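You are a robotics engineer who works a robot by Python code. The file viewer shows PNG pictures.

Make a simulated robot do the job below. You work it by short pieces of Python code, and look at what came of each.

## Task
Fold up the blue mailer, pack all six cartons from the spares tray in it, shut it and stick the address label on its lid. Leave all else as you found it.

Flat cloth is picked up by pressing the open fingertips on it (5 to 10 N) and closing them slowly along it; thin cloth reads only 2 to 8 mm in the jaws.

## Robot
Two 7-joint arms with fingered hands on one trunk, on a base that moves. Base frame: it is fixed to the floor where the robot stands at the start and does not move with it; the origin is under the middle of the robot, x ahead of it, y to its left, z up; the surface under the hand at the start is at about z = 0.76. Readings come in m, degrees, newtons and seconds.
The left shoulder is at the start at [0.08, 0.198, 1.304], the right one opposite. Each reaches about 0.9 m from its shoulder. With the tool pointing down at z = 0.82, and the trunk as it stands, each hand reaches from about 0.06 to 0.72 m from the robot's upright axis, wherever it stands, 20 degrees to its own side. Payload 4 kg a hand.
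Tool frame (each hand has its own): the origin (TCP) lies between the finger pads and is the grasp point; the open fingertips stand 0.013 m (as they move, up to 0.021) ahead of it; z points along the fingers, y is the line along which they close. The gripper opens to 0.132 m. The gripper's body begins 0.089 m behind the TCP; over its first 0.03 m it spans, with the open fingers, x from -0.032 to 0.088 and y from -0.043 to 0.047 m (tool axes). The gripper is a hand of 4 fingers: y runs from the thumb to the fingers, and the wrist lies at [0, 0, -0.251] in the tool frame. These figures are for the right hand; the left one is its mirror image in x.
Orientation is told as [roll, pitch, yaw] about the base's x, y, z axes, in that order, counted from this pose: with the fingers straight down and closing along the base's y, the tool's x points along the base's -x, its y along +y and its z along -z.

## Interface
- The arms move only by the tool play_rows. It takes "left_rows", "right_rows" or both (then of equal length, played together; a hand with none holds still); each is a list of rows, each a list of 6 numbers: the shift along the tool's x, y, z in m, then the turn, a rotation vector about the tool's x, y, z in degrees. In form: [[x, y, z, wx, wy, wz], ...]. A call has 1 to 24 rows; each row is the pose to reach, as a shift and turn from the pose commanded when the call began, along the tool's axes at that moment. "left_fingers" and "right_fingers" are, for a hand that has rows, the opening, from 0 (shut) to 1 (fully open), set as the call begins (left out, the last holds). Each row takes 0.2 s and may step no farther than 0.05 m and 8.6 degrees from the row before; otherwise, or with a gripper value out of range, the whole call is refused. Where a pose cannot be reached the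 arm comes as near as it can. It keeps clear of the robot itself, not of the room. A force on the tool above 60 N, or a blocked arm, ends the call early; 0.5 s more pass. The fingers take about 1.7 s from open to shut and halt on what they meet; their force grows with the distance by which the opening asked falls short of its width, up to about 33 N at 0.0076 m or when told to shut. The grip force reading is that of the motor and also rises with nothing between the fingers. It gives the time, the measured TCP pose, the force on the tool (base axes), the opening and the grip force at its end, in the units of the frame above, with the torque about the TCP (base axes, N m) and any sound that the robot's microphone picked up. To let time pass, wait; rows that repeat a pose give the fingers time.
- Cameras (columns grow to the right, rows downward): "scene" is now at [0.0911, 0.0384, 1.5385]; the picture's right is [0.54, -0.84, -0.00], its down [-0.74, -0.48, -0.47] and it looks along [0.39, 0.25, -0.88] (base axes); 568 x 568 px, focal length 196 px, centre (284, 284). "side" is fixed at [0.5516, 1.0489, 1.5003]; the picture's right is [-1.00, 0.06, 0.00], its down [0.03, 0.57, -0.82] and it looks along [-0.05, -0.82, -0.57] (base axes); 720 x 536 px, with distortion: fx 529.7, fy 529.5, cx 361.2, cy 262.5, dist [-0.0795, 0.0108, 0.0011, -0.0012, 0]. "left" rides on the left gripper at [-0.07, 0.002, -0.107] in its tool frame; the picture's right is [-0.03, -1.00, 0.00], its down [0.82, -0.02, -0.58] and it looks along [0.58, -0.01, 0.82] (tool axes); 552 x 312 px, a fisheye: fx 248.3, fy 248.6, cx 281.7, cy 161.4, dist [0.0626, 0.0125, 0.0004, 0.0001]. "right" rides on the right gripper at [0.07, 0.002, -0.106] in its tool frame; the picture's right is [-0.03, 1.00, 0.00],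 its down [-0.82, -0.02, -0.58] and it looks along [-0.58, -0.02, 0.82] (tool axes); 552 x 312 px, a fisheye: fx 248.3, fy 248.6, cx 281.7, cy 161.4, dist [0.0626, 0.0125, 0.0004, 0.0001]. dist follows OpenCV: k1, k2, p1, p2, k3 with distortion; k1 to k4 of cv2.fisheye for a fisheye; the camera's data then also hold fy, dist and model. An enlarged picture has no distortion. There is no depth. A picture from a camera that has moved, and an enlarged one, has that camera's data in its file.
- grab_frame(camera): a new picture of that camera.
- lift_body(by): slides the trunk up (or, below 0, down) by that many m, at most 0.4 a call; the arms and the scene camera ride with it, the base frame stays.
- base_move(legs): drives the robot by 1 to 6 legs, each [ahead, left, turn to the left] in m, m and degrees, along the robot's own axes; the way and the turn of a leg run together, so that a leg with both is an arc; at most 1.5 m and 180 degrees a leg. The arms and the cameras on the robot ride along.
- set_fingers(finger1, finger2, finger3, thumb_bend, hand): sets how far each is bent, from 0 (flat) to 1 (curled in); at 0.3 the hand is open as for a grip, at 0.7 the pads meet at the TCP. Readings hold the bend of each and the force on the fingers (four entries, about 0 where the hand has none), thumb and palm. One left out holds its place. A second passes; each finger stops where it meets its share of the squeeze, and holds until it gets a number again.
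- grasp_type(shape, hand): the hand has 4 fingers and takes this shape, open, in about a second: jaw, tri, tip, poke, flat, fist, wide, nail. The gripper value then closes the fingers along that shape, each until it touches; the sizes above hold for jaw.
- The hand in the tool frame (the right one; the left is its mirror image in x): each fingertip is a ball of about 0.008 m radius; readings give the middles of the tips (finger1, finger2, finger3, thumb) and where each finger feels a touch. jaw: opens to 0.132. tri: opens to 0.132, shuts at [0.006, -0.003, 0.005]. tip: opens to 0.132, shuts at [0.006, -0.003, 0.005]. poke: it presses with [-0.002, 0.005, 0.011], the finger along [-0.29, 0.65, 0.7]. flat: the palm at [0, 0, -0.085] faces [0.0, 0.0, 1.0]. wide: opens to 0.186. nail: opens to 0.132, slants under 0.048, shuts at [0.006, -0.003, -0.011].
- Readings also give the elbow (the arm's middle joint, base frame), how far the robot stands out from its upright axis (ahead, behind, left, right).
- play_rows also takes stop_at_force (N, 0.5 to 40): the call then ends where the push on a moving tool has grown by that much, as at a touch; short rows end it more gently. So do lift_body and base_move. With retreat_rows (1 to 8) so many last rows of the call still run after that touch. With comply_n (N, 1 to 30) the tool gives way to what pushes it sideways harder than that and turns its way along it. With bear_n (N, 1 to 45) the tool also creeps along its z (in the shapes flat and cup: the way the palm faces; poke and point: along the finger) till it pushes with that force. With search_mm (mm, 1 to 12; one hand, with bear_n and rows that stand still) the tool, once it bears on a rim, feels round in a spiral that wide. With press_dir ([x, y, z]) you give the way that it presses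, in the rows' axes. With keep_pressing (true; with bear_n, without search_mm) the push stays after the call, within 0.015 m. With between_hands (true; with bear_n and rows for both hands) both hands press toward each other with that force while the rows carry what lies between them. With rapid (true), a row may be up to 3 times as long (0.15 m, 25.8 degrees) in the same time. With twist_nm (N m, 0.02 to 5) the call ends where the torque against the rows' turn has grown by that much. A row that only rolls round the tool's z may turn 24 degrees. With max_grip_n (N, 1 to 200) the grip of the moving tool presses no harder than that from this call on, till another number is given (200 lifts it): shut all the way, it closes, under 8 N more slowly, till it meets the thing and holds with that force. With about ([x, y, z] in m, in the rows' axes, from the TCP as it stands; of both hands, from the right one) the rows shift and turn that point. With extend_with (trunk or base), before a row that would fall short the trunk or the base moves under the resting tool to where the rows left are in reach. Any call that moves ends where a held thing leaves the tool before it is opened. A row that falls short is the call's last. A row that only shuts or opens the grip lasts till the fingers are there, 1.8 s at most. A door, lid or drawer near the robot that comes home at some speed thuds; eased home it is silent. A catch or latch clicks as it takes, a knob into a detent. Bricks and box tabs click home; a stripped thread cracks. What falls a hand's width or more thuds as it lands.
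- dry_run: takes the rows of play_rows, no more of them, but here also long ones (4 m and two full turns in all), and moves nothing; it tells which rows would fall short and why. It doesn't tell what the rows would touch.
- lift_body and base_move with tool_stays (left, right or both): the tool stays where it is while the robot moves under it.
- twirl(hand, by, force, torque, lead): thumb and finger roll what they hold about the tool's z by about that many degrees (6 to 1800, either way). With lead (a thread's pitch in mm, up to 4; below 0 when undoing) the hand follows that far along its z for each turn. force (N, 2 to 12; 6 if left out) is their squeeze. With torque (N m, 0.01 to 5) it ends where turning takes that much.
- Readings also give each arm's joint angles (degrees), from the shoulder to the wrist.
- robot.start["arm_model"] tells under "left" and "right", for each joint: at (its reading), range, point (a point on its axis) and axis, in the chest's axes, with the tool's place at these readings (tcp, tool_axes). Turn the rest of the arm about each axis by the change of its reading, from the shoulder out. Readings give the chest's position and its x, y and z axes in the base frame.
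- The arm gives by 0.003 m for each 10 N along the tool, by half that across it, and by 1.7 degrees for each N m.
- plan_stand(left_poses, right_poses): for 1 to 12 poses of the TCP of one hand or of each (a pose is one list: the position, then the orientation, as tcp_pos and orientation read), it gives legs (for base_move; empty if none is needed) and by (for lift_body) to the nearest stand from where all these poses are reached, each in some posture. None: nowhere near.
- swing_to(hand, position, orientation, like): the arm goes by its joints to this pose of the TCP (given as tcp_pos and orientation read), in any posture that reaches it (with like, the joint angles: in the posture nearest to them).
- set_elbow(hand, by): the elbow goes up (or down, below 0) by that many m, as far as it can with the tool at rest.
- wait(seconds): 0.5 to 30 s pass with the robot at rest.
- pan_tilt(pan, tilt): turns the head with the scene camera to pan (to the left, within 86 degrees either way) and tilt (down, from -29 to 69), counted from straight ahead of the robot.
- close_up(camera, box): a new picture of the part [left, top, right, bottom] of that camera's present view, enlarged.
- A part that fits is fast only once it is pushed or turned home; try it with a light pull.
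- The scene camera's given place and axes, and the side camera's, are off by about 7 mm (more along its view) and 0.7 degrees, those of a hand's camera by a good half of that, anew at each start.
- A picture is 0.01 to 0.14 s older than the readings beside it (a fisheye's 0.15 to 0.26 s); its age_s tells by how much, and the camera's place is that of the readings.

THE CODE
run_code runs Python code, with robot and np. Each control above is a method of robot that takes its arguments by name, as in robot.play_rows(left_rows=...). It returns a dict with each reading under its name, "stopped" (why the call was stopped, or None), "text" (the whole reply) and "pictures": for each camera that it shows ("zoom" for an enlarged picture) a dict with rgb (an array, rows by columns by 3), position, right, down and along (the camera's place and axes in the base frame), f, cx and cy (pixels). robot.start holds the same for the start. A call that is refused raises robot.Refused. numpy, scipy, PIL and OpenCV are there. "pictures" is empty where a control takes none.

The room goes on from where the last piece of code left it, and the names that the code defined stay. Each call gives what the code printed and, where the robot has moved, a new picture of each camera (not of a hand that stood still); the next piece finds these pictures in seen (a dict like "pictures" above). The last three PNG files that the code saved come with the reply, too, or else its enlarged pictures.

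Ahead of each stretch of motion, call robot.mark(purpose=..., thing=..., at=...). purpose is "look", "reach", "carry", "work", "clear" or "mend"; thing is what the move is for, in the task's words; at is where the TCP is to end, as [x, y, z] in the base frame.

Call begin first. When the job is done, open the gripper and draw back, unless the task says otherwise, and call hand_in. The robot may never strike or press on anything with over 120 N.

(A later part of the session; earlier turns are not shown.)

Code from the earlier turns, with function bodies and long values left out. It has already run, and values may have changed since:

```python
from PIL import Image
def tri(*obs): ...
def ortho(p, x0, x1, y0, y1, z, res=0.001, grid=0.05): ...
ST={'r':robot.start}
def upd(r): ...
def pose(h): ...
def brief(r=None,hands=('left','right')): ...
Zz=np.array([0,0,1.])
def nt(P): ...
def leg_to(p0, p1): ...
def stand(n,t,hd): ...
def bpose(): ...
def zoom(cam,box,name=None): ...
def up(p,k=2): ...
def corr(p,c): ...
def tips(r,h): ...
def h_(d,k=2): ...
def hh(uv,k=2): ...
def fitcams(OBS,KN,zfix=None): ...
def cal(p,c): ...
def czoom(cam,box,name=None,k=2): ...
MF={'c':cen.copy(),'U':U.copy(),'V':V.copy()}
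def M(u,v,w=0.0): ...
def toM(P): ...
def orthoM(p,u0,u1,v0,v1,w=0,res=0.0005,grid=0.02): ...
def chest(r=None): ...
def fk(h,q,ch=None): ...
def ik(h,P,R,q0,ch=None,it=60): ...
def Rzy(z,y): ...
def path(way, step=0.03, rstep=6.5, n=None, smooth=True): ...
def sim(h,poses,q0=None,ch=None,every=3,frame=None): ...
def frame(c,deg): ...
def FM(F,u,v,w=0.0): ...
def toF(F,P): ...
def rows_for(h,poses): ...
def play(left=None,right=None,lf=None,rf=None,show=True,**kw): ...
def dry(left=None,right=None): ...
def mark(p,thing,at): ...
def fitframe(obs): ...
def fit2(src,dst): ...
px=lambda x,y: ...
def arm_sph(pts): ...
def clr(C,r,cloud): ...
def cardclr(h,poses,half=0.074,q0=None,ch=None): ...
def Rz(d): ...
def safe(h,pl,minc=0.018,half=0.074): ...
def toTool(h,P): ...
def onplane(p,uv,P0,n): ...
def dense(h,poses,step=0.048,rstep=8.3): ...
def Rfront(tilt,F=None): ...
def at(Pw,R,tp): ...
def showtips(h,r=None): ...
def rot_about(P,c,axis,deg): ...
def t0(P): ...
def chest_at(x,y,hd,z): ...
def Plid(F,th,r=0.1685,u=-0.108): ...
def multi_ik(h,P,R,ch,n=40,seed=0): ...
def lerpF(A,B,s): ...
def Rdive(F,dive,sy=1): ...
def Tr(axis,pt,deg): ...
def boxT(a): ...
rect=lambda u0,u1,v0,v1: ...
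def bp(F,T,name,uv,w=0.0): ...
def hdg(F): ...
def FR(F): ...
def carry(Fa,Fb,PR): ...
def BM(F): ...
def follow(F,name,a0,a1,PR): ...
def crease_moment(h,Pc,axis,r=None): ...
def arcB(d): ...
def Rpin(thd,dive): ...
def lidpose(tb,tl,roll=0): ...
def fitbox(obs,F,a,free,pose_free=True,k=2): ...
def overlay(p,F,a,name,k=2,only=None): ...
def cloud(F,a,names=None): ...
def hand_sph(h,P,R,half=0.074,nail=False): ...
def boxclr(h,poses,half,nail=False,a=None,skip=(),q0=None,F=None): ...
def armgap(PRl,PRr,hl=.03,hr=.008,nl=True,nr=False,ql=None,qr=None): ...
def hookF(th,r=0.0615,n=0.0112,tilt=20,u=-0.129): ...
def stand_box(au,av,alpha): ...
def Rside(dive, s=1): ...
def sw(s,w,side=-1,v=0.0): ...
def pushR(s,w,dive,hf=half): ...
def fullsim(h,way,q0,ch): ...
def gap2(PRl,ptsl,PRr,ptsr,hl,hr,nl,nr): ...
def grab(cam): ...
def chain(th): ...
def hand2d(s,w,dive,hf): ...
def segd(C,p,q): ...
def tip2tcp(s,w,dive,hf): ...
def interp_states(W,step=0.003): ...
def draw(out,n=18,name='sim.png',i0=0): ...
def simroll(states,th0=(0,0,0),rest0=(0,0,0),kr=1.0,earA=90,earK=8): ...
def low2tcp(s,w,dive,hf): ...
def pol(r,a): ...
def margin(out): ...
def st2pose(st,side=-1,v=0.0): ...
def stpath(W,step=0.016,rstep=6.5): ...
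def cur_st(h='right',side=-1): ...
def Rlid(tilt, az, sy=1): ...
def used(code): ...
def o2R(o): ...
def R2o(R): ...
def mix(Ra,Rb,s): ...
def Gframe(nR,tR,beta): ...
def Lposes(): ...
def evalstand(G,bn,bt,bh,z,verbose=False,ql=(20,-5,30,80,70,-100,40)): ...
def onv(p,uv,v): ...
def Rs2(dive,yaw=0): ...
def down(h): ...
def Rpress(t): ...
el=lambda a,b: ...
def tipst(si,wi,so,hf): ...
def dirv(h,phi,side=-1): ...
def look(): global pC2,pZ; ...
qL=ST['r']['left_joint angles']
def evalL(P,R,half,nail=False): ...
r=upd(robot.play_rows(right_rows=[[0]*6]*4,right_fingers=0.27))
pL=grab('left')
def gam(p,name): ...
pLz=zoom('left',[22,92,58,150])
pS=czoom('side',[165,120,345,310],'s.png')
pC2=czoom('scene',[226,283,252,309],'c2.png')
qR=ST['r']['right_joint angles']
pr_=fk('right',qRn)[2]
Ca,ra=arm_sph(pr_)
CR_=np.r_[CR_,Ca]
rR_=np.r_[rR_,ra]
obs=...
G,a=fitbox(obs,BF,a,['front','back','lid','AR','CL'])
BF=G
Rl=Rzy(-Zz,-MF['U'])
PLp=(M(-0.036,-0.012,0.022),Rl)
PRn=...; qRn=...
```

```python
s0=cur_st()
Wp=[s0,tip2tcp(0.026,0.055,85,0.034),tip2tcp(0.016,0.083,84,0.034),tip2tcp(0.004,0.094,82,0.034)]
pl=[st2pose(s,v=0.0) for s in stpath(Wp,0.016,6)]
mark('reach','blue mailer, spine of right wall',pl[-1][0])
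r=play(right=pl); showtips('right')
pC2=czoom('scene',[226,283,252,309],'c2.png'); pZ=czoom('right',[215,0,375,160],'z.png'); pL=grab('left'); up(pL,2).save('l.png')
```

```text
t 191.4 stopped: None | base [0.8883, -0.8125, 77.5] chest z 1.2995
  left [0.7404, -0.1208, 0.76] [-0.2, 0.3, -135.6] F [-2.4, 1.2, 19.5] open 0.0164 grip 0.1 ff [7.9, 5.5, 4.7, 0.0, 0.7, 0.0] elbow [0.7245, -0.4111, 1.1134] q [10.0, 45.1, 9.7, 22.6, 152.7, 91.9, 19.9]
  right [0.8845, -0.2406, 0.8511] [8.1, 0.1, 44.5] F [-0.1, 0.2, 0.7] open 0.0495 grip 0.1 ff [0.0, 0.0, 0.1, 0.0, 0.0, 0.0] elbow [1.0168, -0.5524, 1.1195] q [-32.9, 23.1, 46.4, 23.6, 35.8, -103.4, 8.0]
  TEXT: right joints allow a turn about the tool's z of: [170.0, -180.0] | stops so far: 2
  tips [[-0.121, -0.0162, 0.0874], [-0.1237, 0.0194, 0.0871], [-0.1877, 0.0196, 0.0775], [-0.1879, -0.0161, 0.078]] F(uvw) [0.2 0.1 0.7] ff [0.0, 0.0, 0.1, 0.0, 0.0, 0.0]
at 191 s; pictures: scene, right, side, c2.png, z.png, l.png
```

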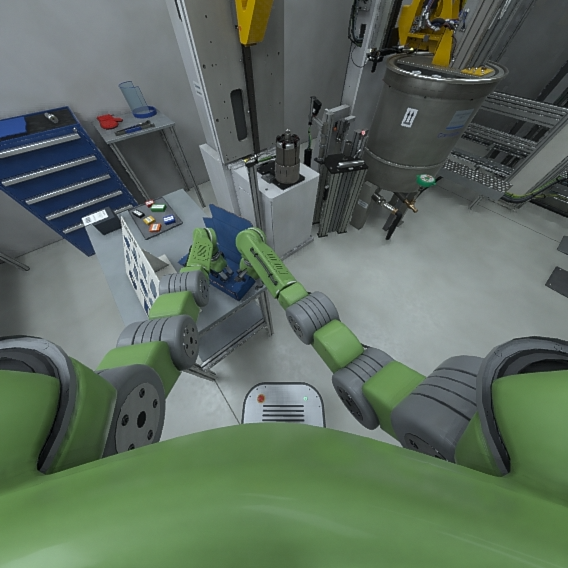

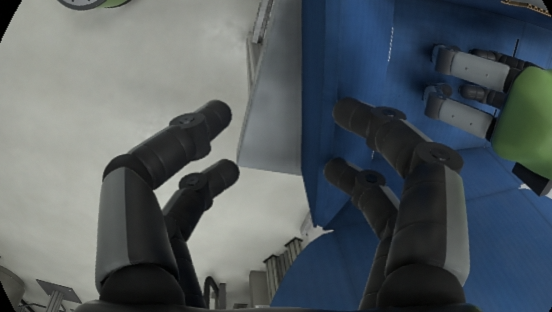

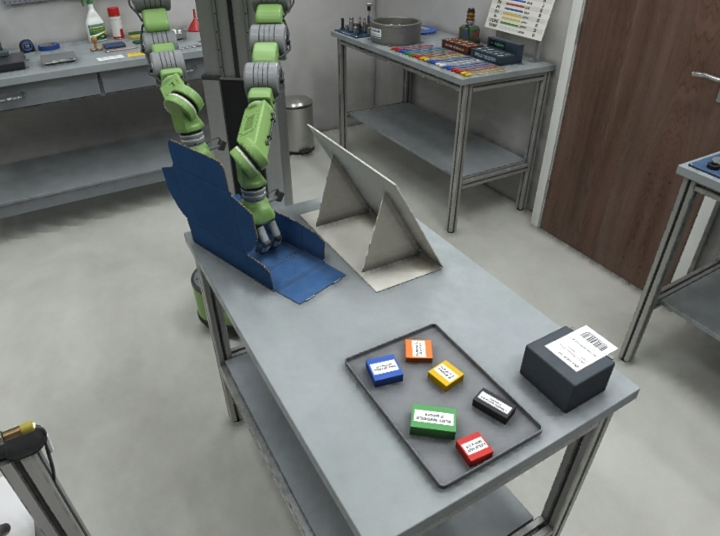

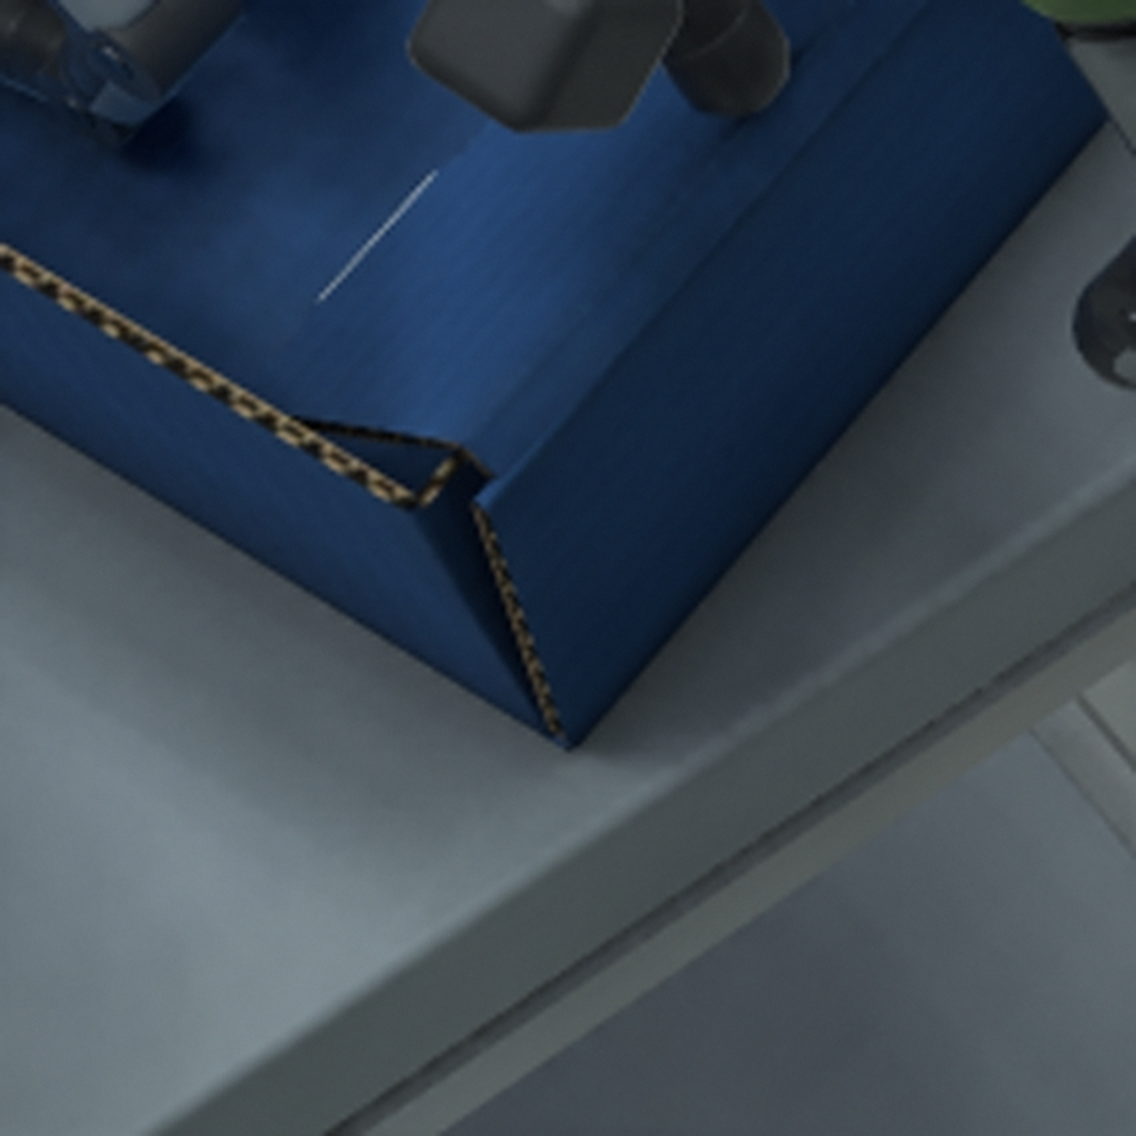

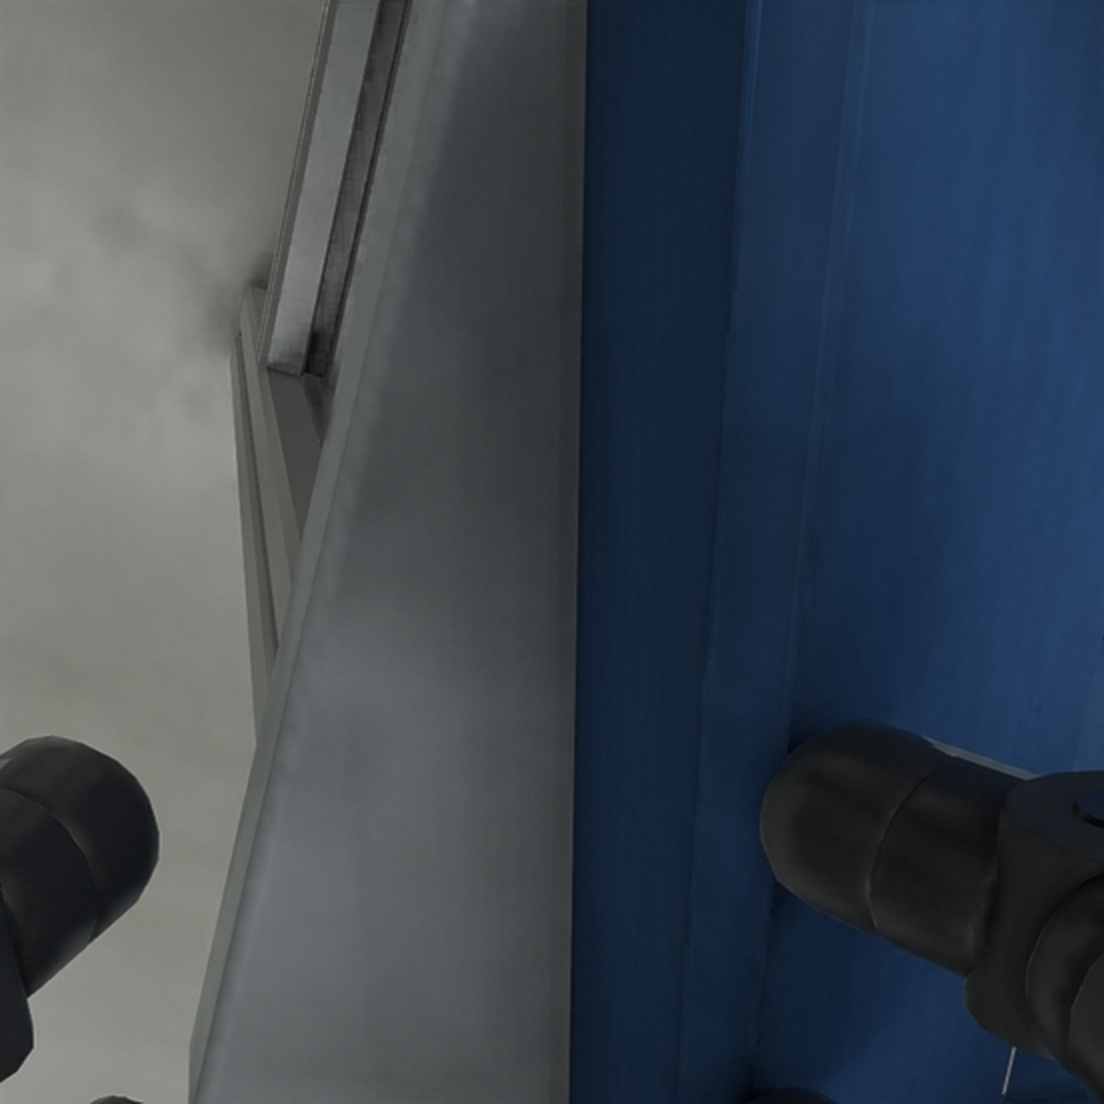

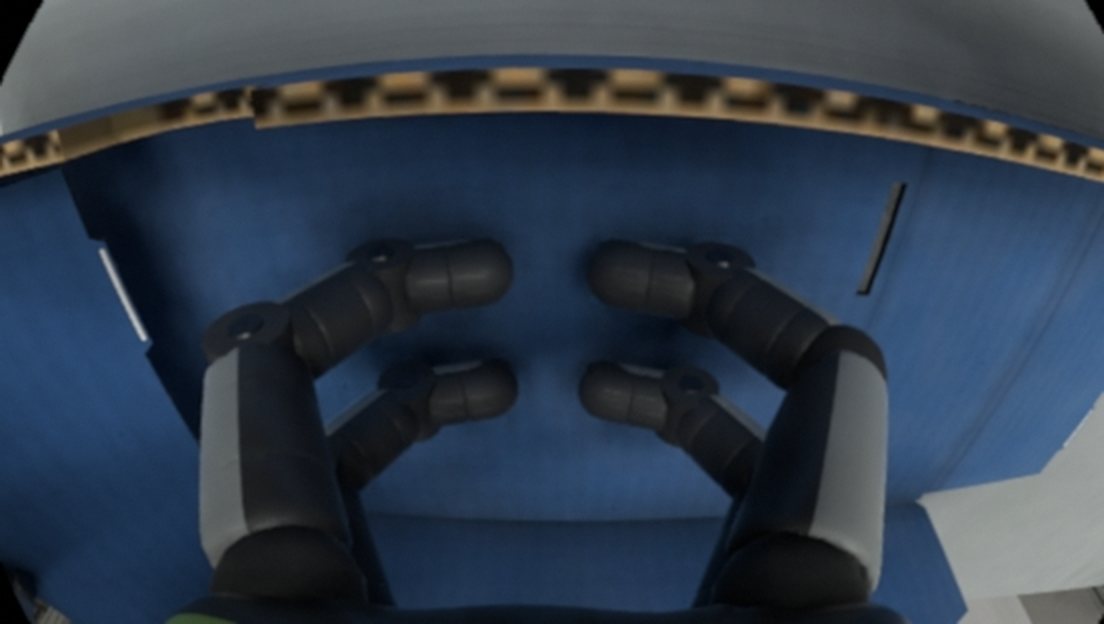

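```python
def rel(h,steps,side=-1):
    P0,Ra=pose(h); return [(P0-side*ds*MF['U']+dw*Zz,Ra) for ds,dw in steps]
pl=rel('right',[(-0.0045,0.001),(-0.005,-0.005),(-0.002,-0.010),(0.001,-0.013),(0.002,-0.014)])
mark('work','blue mailer, spine of right wall',pl[-1][0])
r=play(right=pl,show=False); showtips('right')
r=upd(robot.play_rows(right_rows=[[0]*6]*3,bear_n=18,press_dir=dirv('right',0),keep_pressing=True)); brief(r); showtips('right')
pC2=czoom('scene',[226,283,252,309],'c2.png'); pZ=czoom('right',[260,40,400,200],'z.png')
```

```text
tips [[-0.1171, -0.0151, 0.0814], [-0.1186, 0.0205, 0.0828], [-0.1824, 0.0208, 0.0717], [-0.1826, -0.0149, 0.0721]] F(uvw) [-0.4 -0.4 13.1] ff [3.6, 10.0, 0.1, 0.0, 0.0, 0.0]
  touch [[0.018, 0.031, 0.0116], [-0.0166, 0.0309, 0.0126], None, None]
t 194.2 stopped: None | base [0.8883, -0.8125, 77.5] chest z 1.299
  left [0.7411, -0.122, 0.7588] [-0.3, 0.4, -135.5] F [-0.2, 4.8, 17.0] open 0.0154 grip 0.2 ff [8.4, 4.5, 1.5, 0.1, 2.8, 0.0] elbow [0.7266, -0.4134, 1.1147] q [9.9, 46.3, 8.4, 21.9, 153.0, 91.0, 20.4]
  right [0.8793, -0.2372, 0.8456] [10.0, -0.6, 44.5] F [0.9, -4.1, 15.9] open 0.0492 grip 0.0 ff [2.3, 14.7, 0.0, 0.0, 0.0, 0.0] elbow [1.0185, -0.555, 1.1138] q [-33.0, 23.4, 44.6, 24.4, 34.4, -100.1, 6.4]
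  tips [[-0.1158, -0.0177, 0.0827], [-0.1176, 0.0181, 0.0829], [-0.1813, 0.0184, 0.0711], [-0.1815, -0.0173, 0.0712]] F(uvw) [-3.5 -2.3 15.9] ff [2.3, 14.7, 0.0, 0.0, 0.0, 0.0]
  touch [[0.0181, 0.0308, 0.0122], [-0.017, 0.0306, 0.0129], None, None]
at 194 s; pictures: scene, right, side, c2.png, z.png
```

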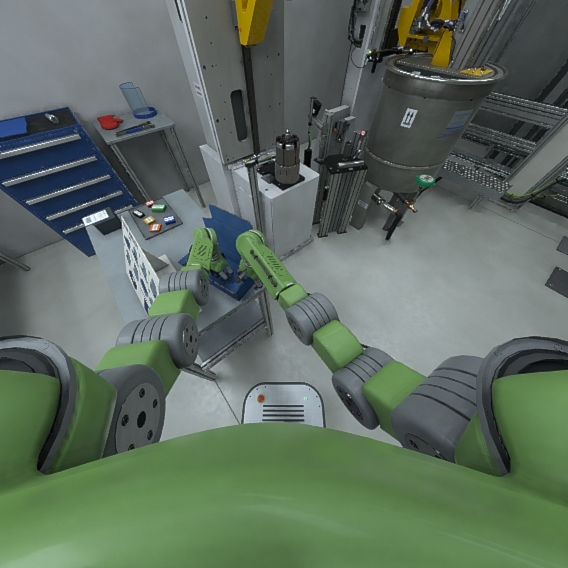

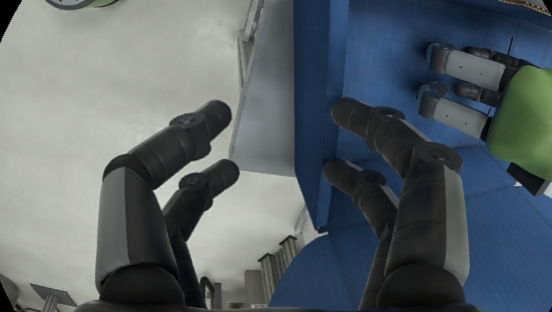

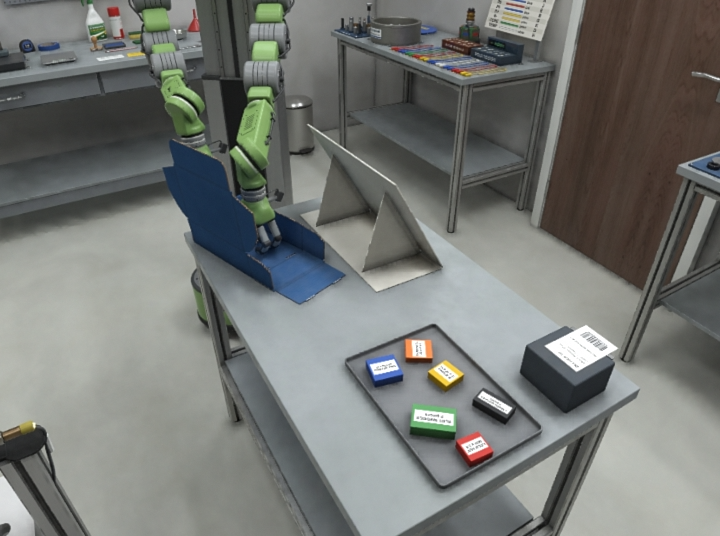

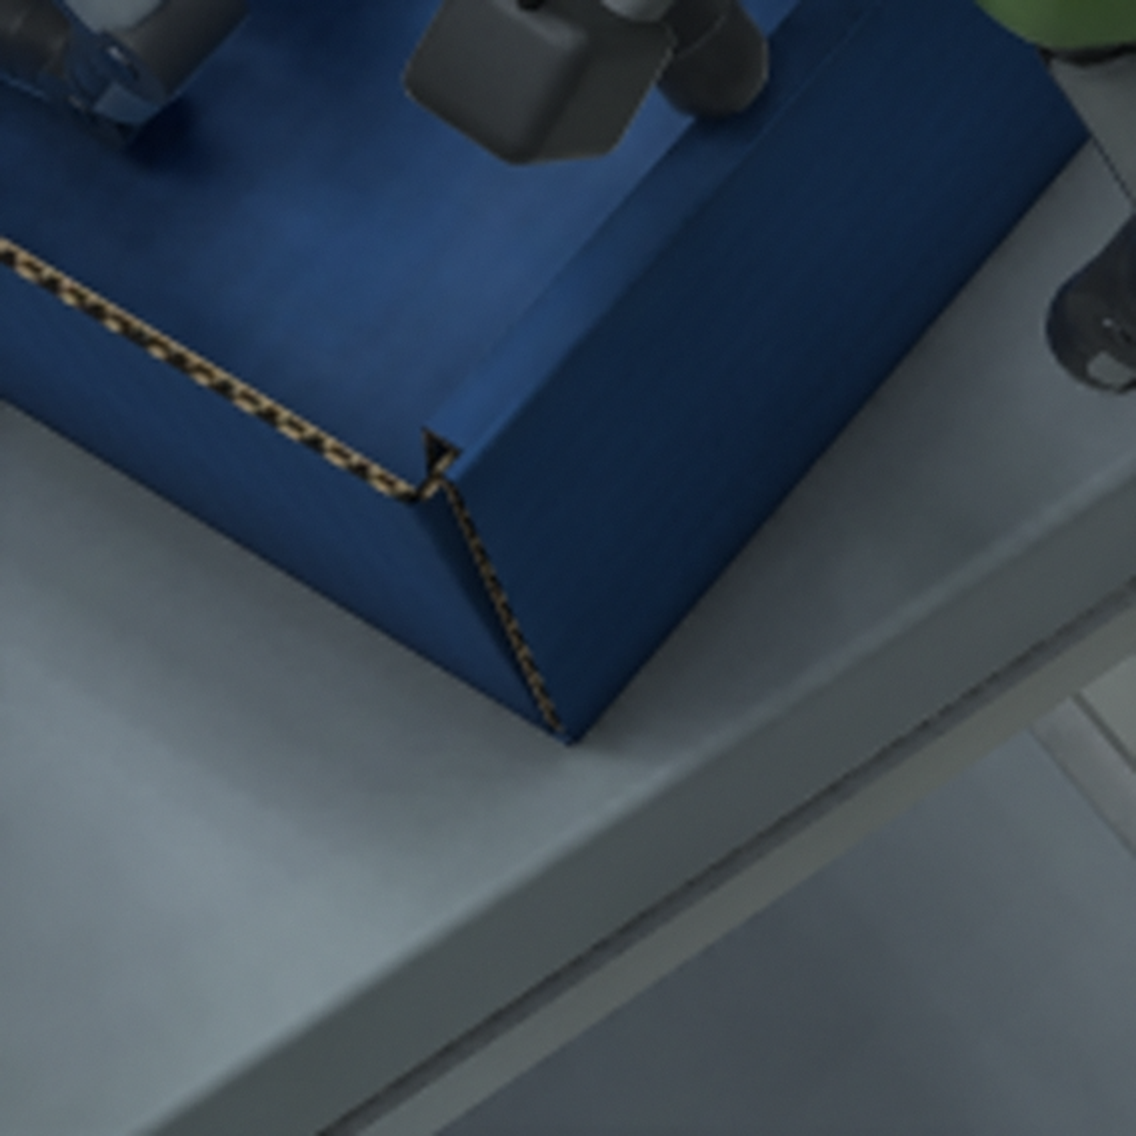

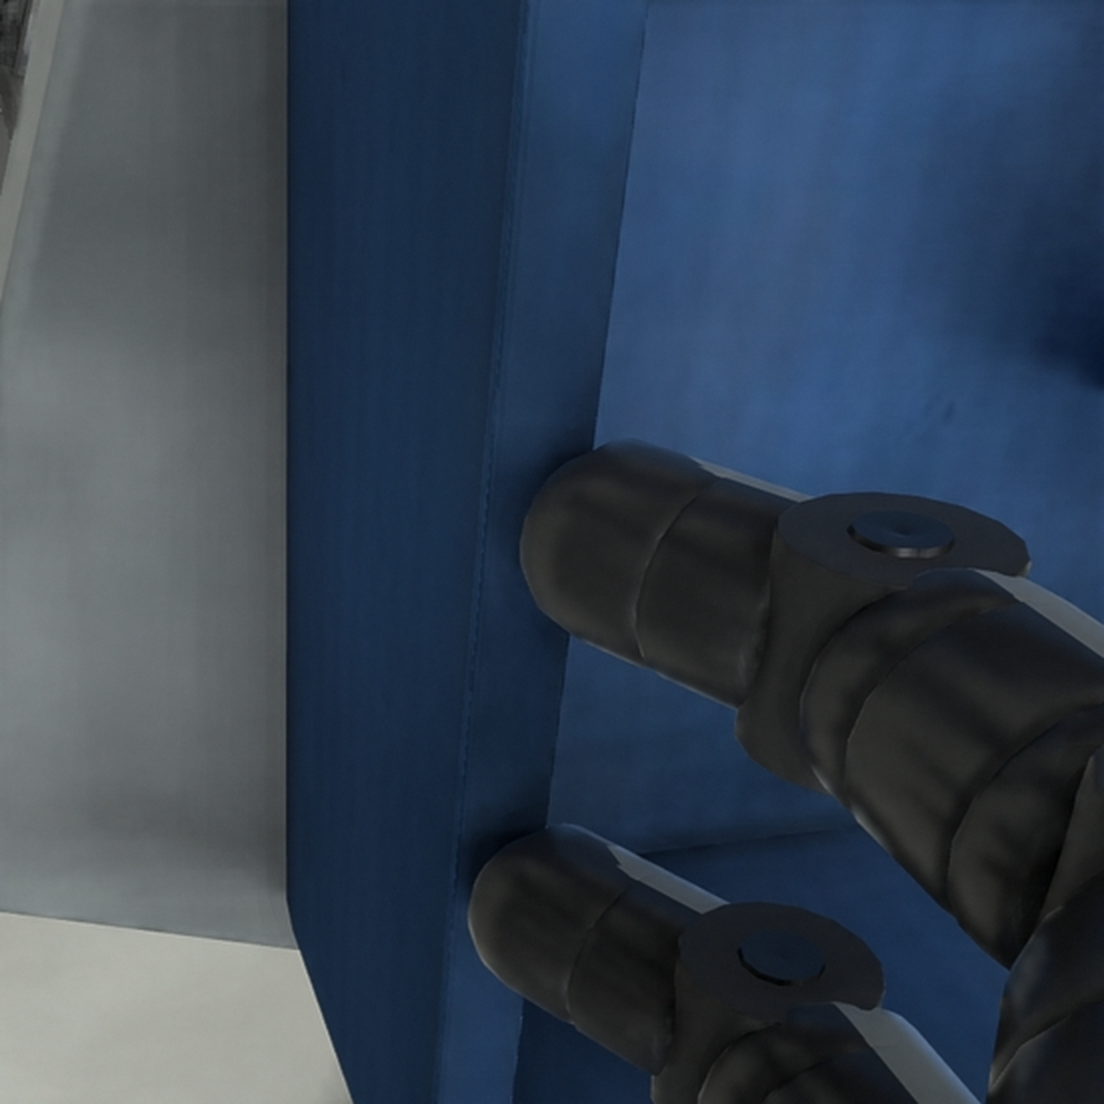

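```python
print([l for l in r['text'].split('\n') if not l.startswith(('left_','right_'))])
pL=grab('left'); up(pL,2).save('l.png')
pLz=zoom('left',[15,85,85,155]); gam(pLz,'l2.png')
```

```text
['time_s: 194.2', "right joints allow a turn about the tool's z of: [170.0, -180.0]", 'trunk travel left (down, up): [-0.709, 0.131]', 'robot x, y, heading: [0.8883, -0.8125, 77.5]', 'stands out: [0.701, 0.275, 0.368, 0.292]', 'chest position: [0.8876, -0.8128, 1.299]', 'chest axes: [[0.2218, 0.9751, 0.0009], [-0.9751, 0.2218, 0.0004], [0.0002, -0.001, 1.0]]', 'head pan, tilt: [0.0, 58.1]', 'stops so far: 2']
at 194 s; pictures: l.png, l2.png
```

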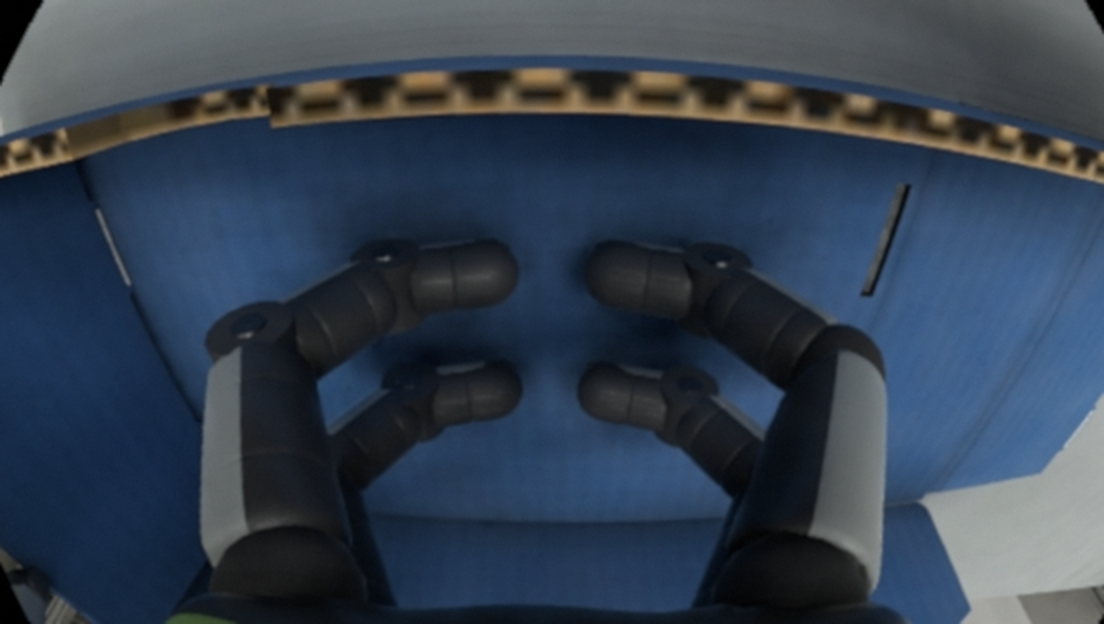

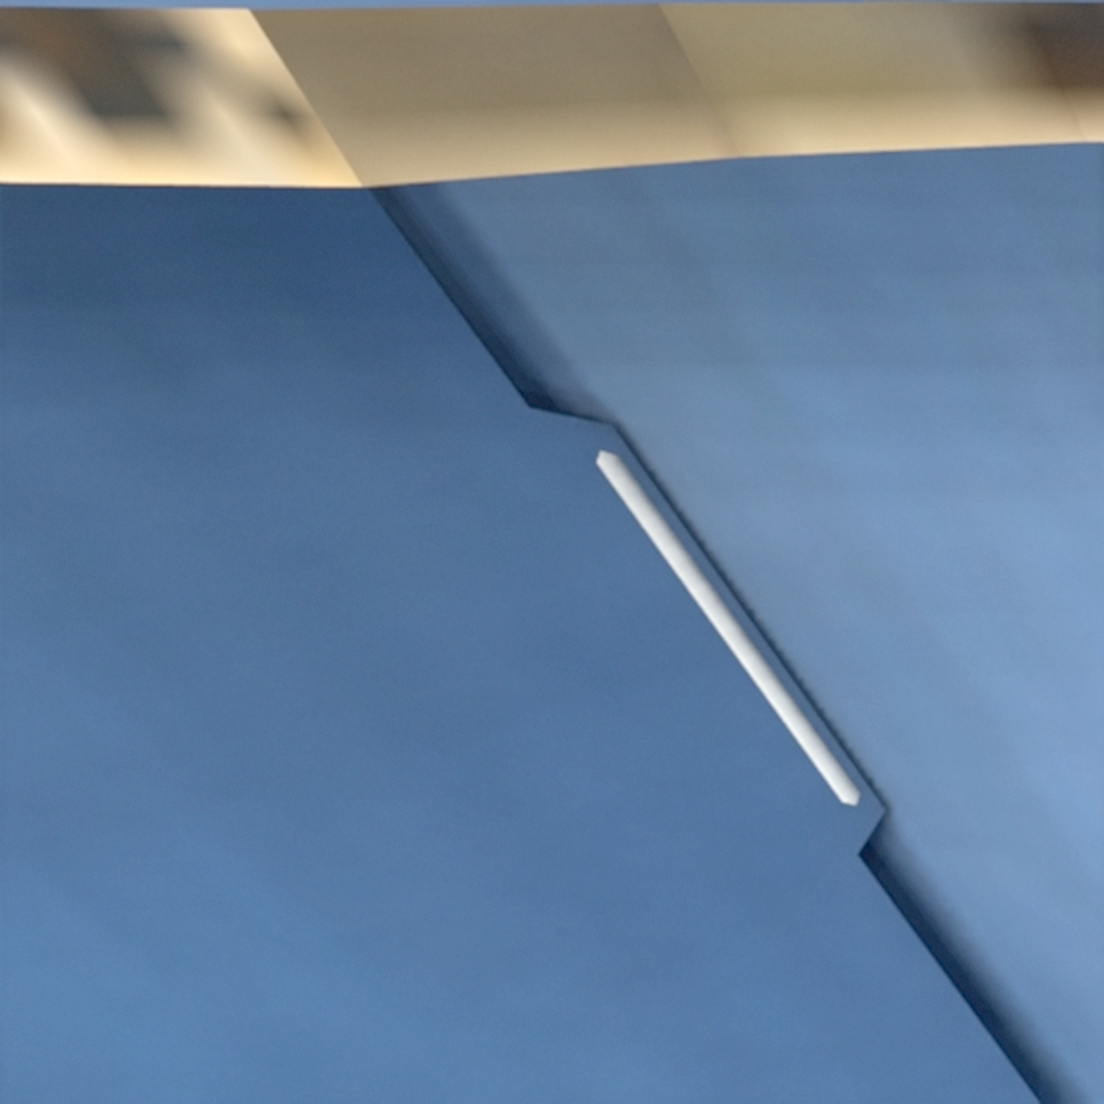

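```python
s0=cur_st(); print(np.round(s0,4))
mark('work','blue mailer, tabs of right wall',st2pose((0.001,0.033,88))[0])
r=play(right=[st2pose((s0[0]+0.006,s0[1]+0.009,s0[2]+2)),st2pose((s0[0]+0.018,s0[1]+0.001,s0[2]+4))],show=False); showtips('right')
Wp=[cur_st(),(0.010,0.058,86,0.033),(0.018,0.042,87,0.033)]
r=play(right=[st2pose(s) for s in stpath(Wp,0.014,7)],show=False); showtips('right')
Wp=[cur_st(),(0.008,0.039,88,0.02),(0.0005,0.036,88,0.01)]
pl=[st2pose(s) for s in stpath(Wp,0.006,7)]
pl+=[st2pose((0.0,0.036-0.0005*k,88)) for k in range(16)]
r=play(right=pl,rf=0.0,max_grip_n=20); showtips('right')
pL=grab('left'); up(pL,2).save('l.png'); pLz=zoom('left',[22,92,58,150]); gam(pLz,'l2.png')
```

```text
[-2.46000e-02  8.21000e-02  8.00034e+01  3.20000e-02]
  tips [[-0.1034, -0.0171, 0.0689], [-0.1042, 0.0192, 0.0687], [-0.1696, 0.0191, 0.063], [-0.1699, -0.0165, 0.0639]] F(uvw) [-0.4  0.4 -0.3] ff [0.0, 0.0, 0.1, 0.0, 0.0, 0.0]
  tips [[-0.0766, -0.017, 0.0468], [-0.0773, 0.0193, 0.0472], [-0.1429, 0.0193, 0.0424], [-0.1432, -0.0164, 0.0428]] F(uvw) [ 0.2  0.2 -0.8] ff [0.0, 0.1, 0.0, 0.0, 0.0, 0.0]
t 201.5 stopped: None | base [0.8883, -0.8125, 77.5] chest z 1.2909
  left [0.7387, -0.1209, 0.7594] [-0.2, 0.2, -135.6] F [0.0, 2.6, 17.4] open 0.0149 grip 0.2 ff [9.8, 3.9, 1.6, 0.0, 2.5, 0.1] elbow [0.723, -0.4141, 1.1115] q [10.0, 43.4, 15.4, 18.7, 152.6, 92.1, 19.8]
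  right [0.8624, -0.2236, 0.7962] [1.8, 0.2, 45.4] F [4.8, -5.0, 8.3] open 0.0075 grip 19.4 ff [14.7, 15.3, 16.5, 0.0, 21.1, 0.0] elbow [0.977, -0.4915, 1.1617] q [-35.4, 59.9, 3.3, 11.7, 26.4, -87.2, 2.5]
  TEXT: right joints allow a turn about the tool's z of: [170.0, -170.0] | stops so far: 2
  tips [[-0.1135, -0.0208, 0.0304], [-0.114, 0.0157, 0.0301], [-0.1327, 0.0153, 0.0298], [-0.1331, -0.0198, 0.0287]] F(uvw) [-6.9 -0.1  8.3] ff [14.7, 15.3, 16.5, 0.0, 21.1, 0.0]
  touch [[0.0181, 0.0091, 0.0031], [-0.0175, 0.0093, 0.0029], [-0.0173, 0.0002, 0.004], [0.0184, 0.0001, 0.0043]]
at 201 s; pictures: scene, right, side, l.png, l2.png
```

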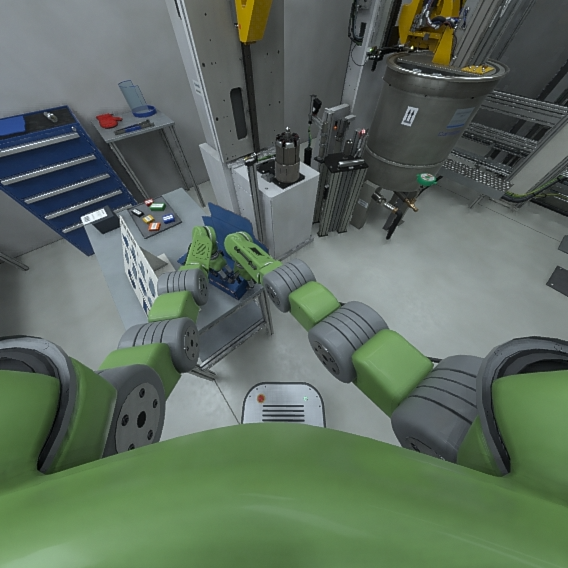

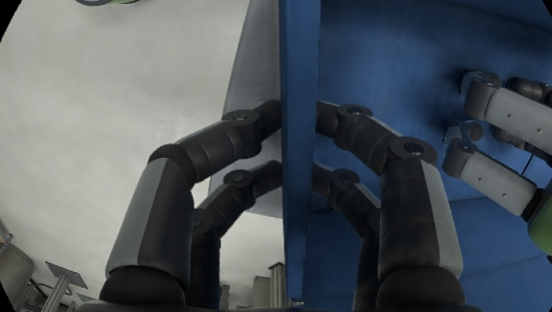

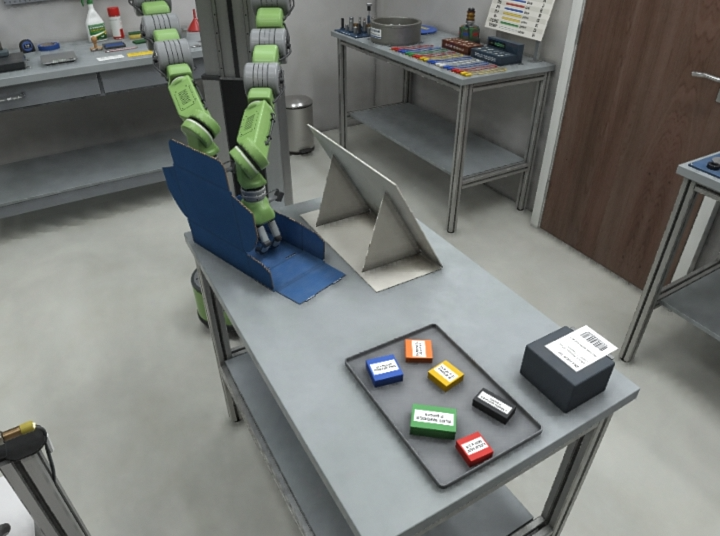

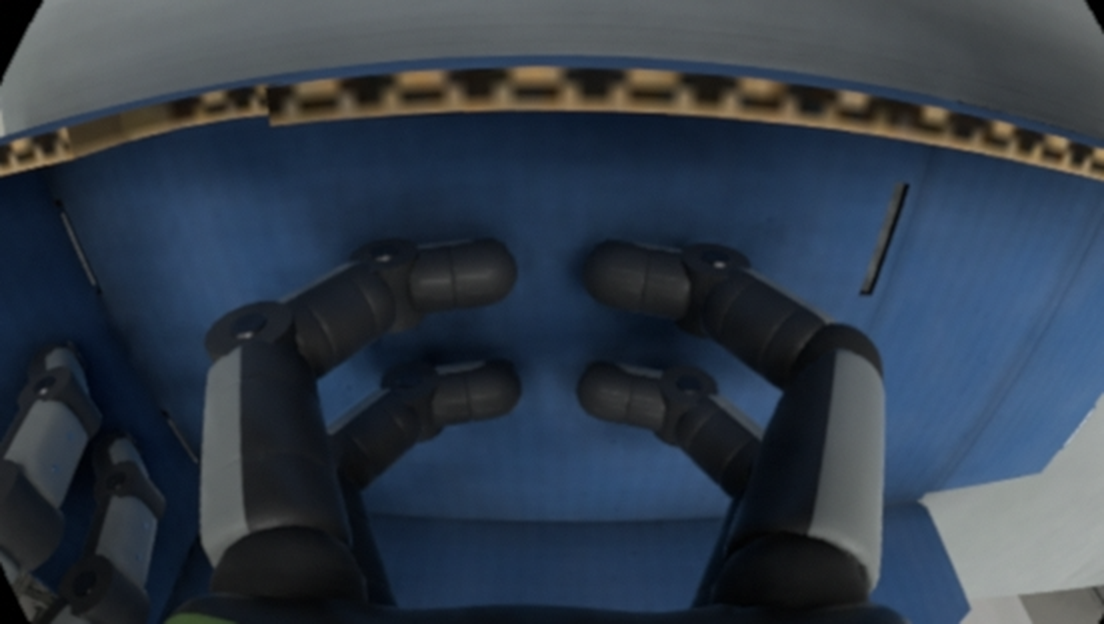

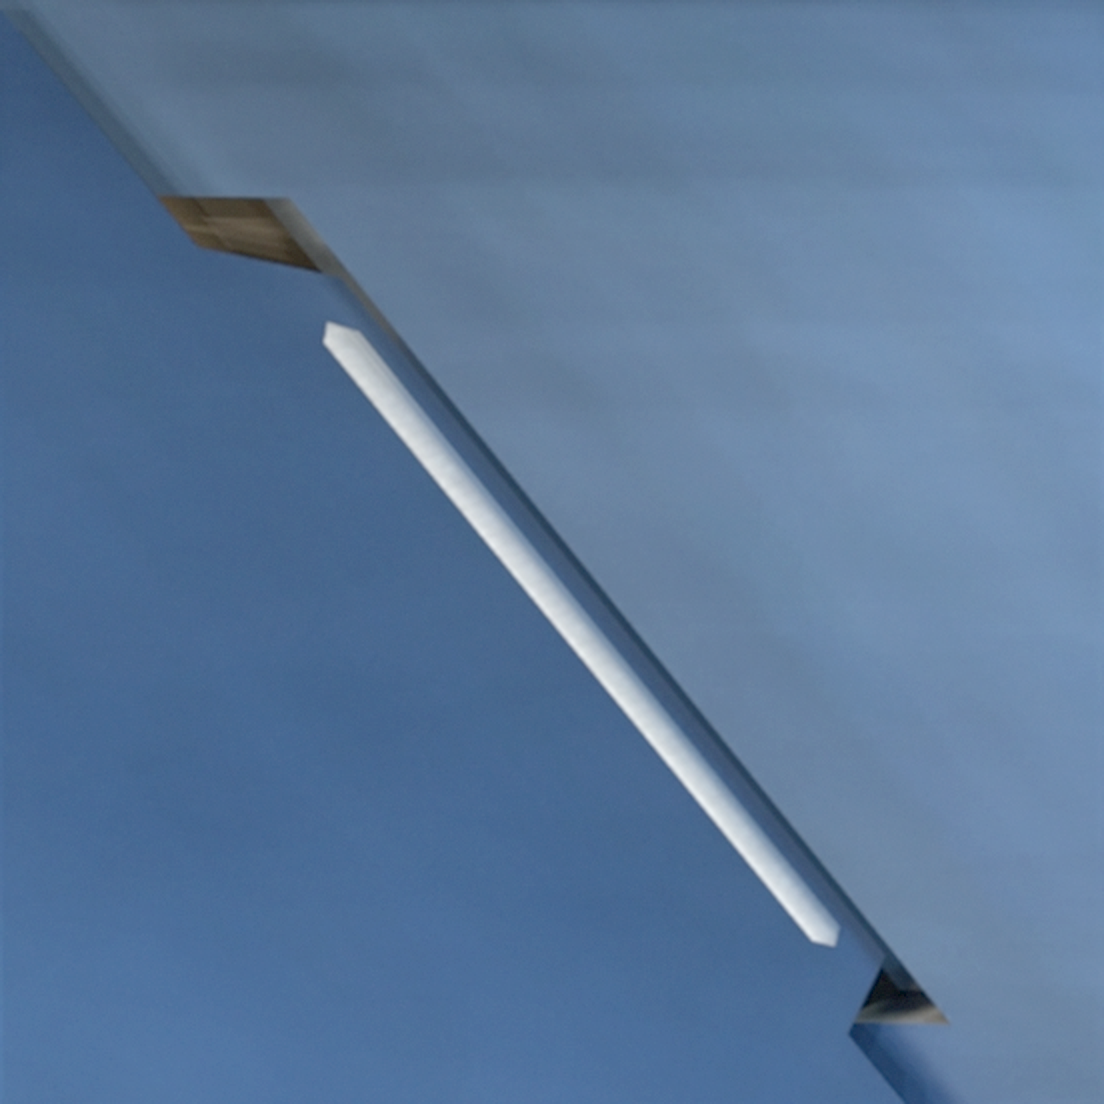

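```python
r=upd(robot.play_rows(right_rows=[[0]*6]*3,right_fingers=0.14)); brief(r); showtips('right'); print([l for l in r['text'].split('\n') if not l.startswith(('left_','right_'))])
pL=grab('left'); up(pL,2).save('l.png'); pLz=zoom('left',[22,92,58,150]); gam(pLz,'l2.png')
```

```text
t 203.9 stopped: None | base [0.8883, -0.8125, 77.5] chest z 1.2901
  left [0.7385, -0.1206, 0.7596] [-0.1, 0.2, -135.6] F [0.2, -0.5, 19.1] open 0.015 grip 0.1 ff [9.6, 5.2, 2.1, 0.1, 2.7, 0.1] elbow [0.7244, -0.4146, 1.1117] q [10.0, 42.8, 16.2, 18.9, 152.4, 92.7, 19.6]
  right [0.8623, -0.2236, 0.7965] [1.6, 0.3, 45.5] F [-0.4, -0.5, -1.0] open 0.0255 grip 0.0 ff [0.0, 0.0, 0.0, 0.0, 0.0, 0.0] elbow [0.977, -0.491, 1.1644] q [-35.4, 58.6, 5.7, 10.8, 26.5, -87.6, 2.5]
  tips [[-0.1059, -0.0208, 0.0285], [-0.1062, 0.0155, 0.0291], [-0.1494, 0.0162, 0.0274], [-0.1483, -0.0199, 0.0274]] F(uvw) [-0.1 -0.6 -1. ] ff [0.0, 0.0, 0.0, 0.0, 0.0, 0.0]
['time_s: 203.9', "right joints allow a turn about the tool's z of: [170.0, -170.0]", 'trunk travel left (down, up): [-0.7, 0.14]', 'robot x, y, heading: [0.8883, -0.8125, 77.5]', 'stands out: [0.701, 0.275, 0.368, 0.292]', 'chest position: [0.8851, -0.8099, 1.2901]', 'chest axes: [[0.2218, 0.9751, -0.001], [-0.9751, 0.2218, -0.0003], [-0.0001, 0.001, 1.0]]', 'head pan, tilt: [0.0, 58.1]', 'stops so far: 2']
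at 204 s; pictures: scene, right, side, l.png, l2.png
```

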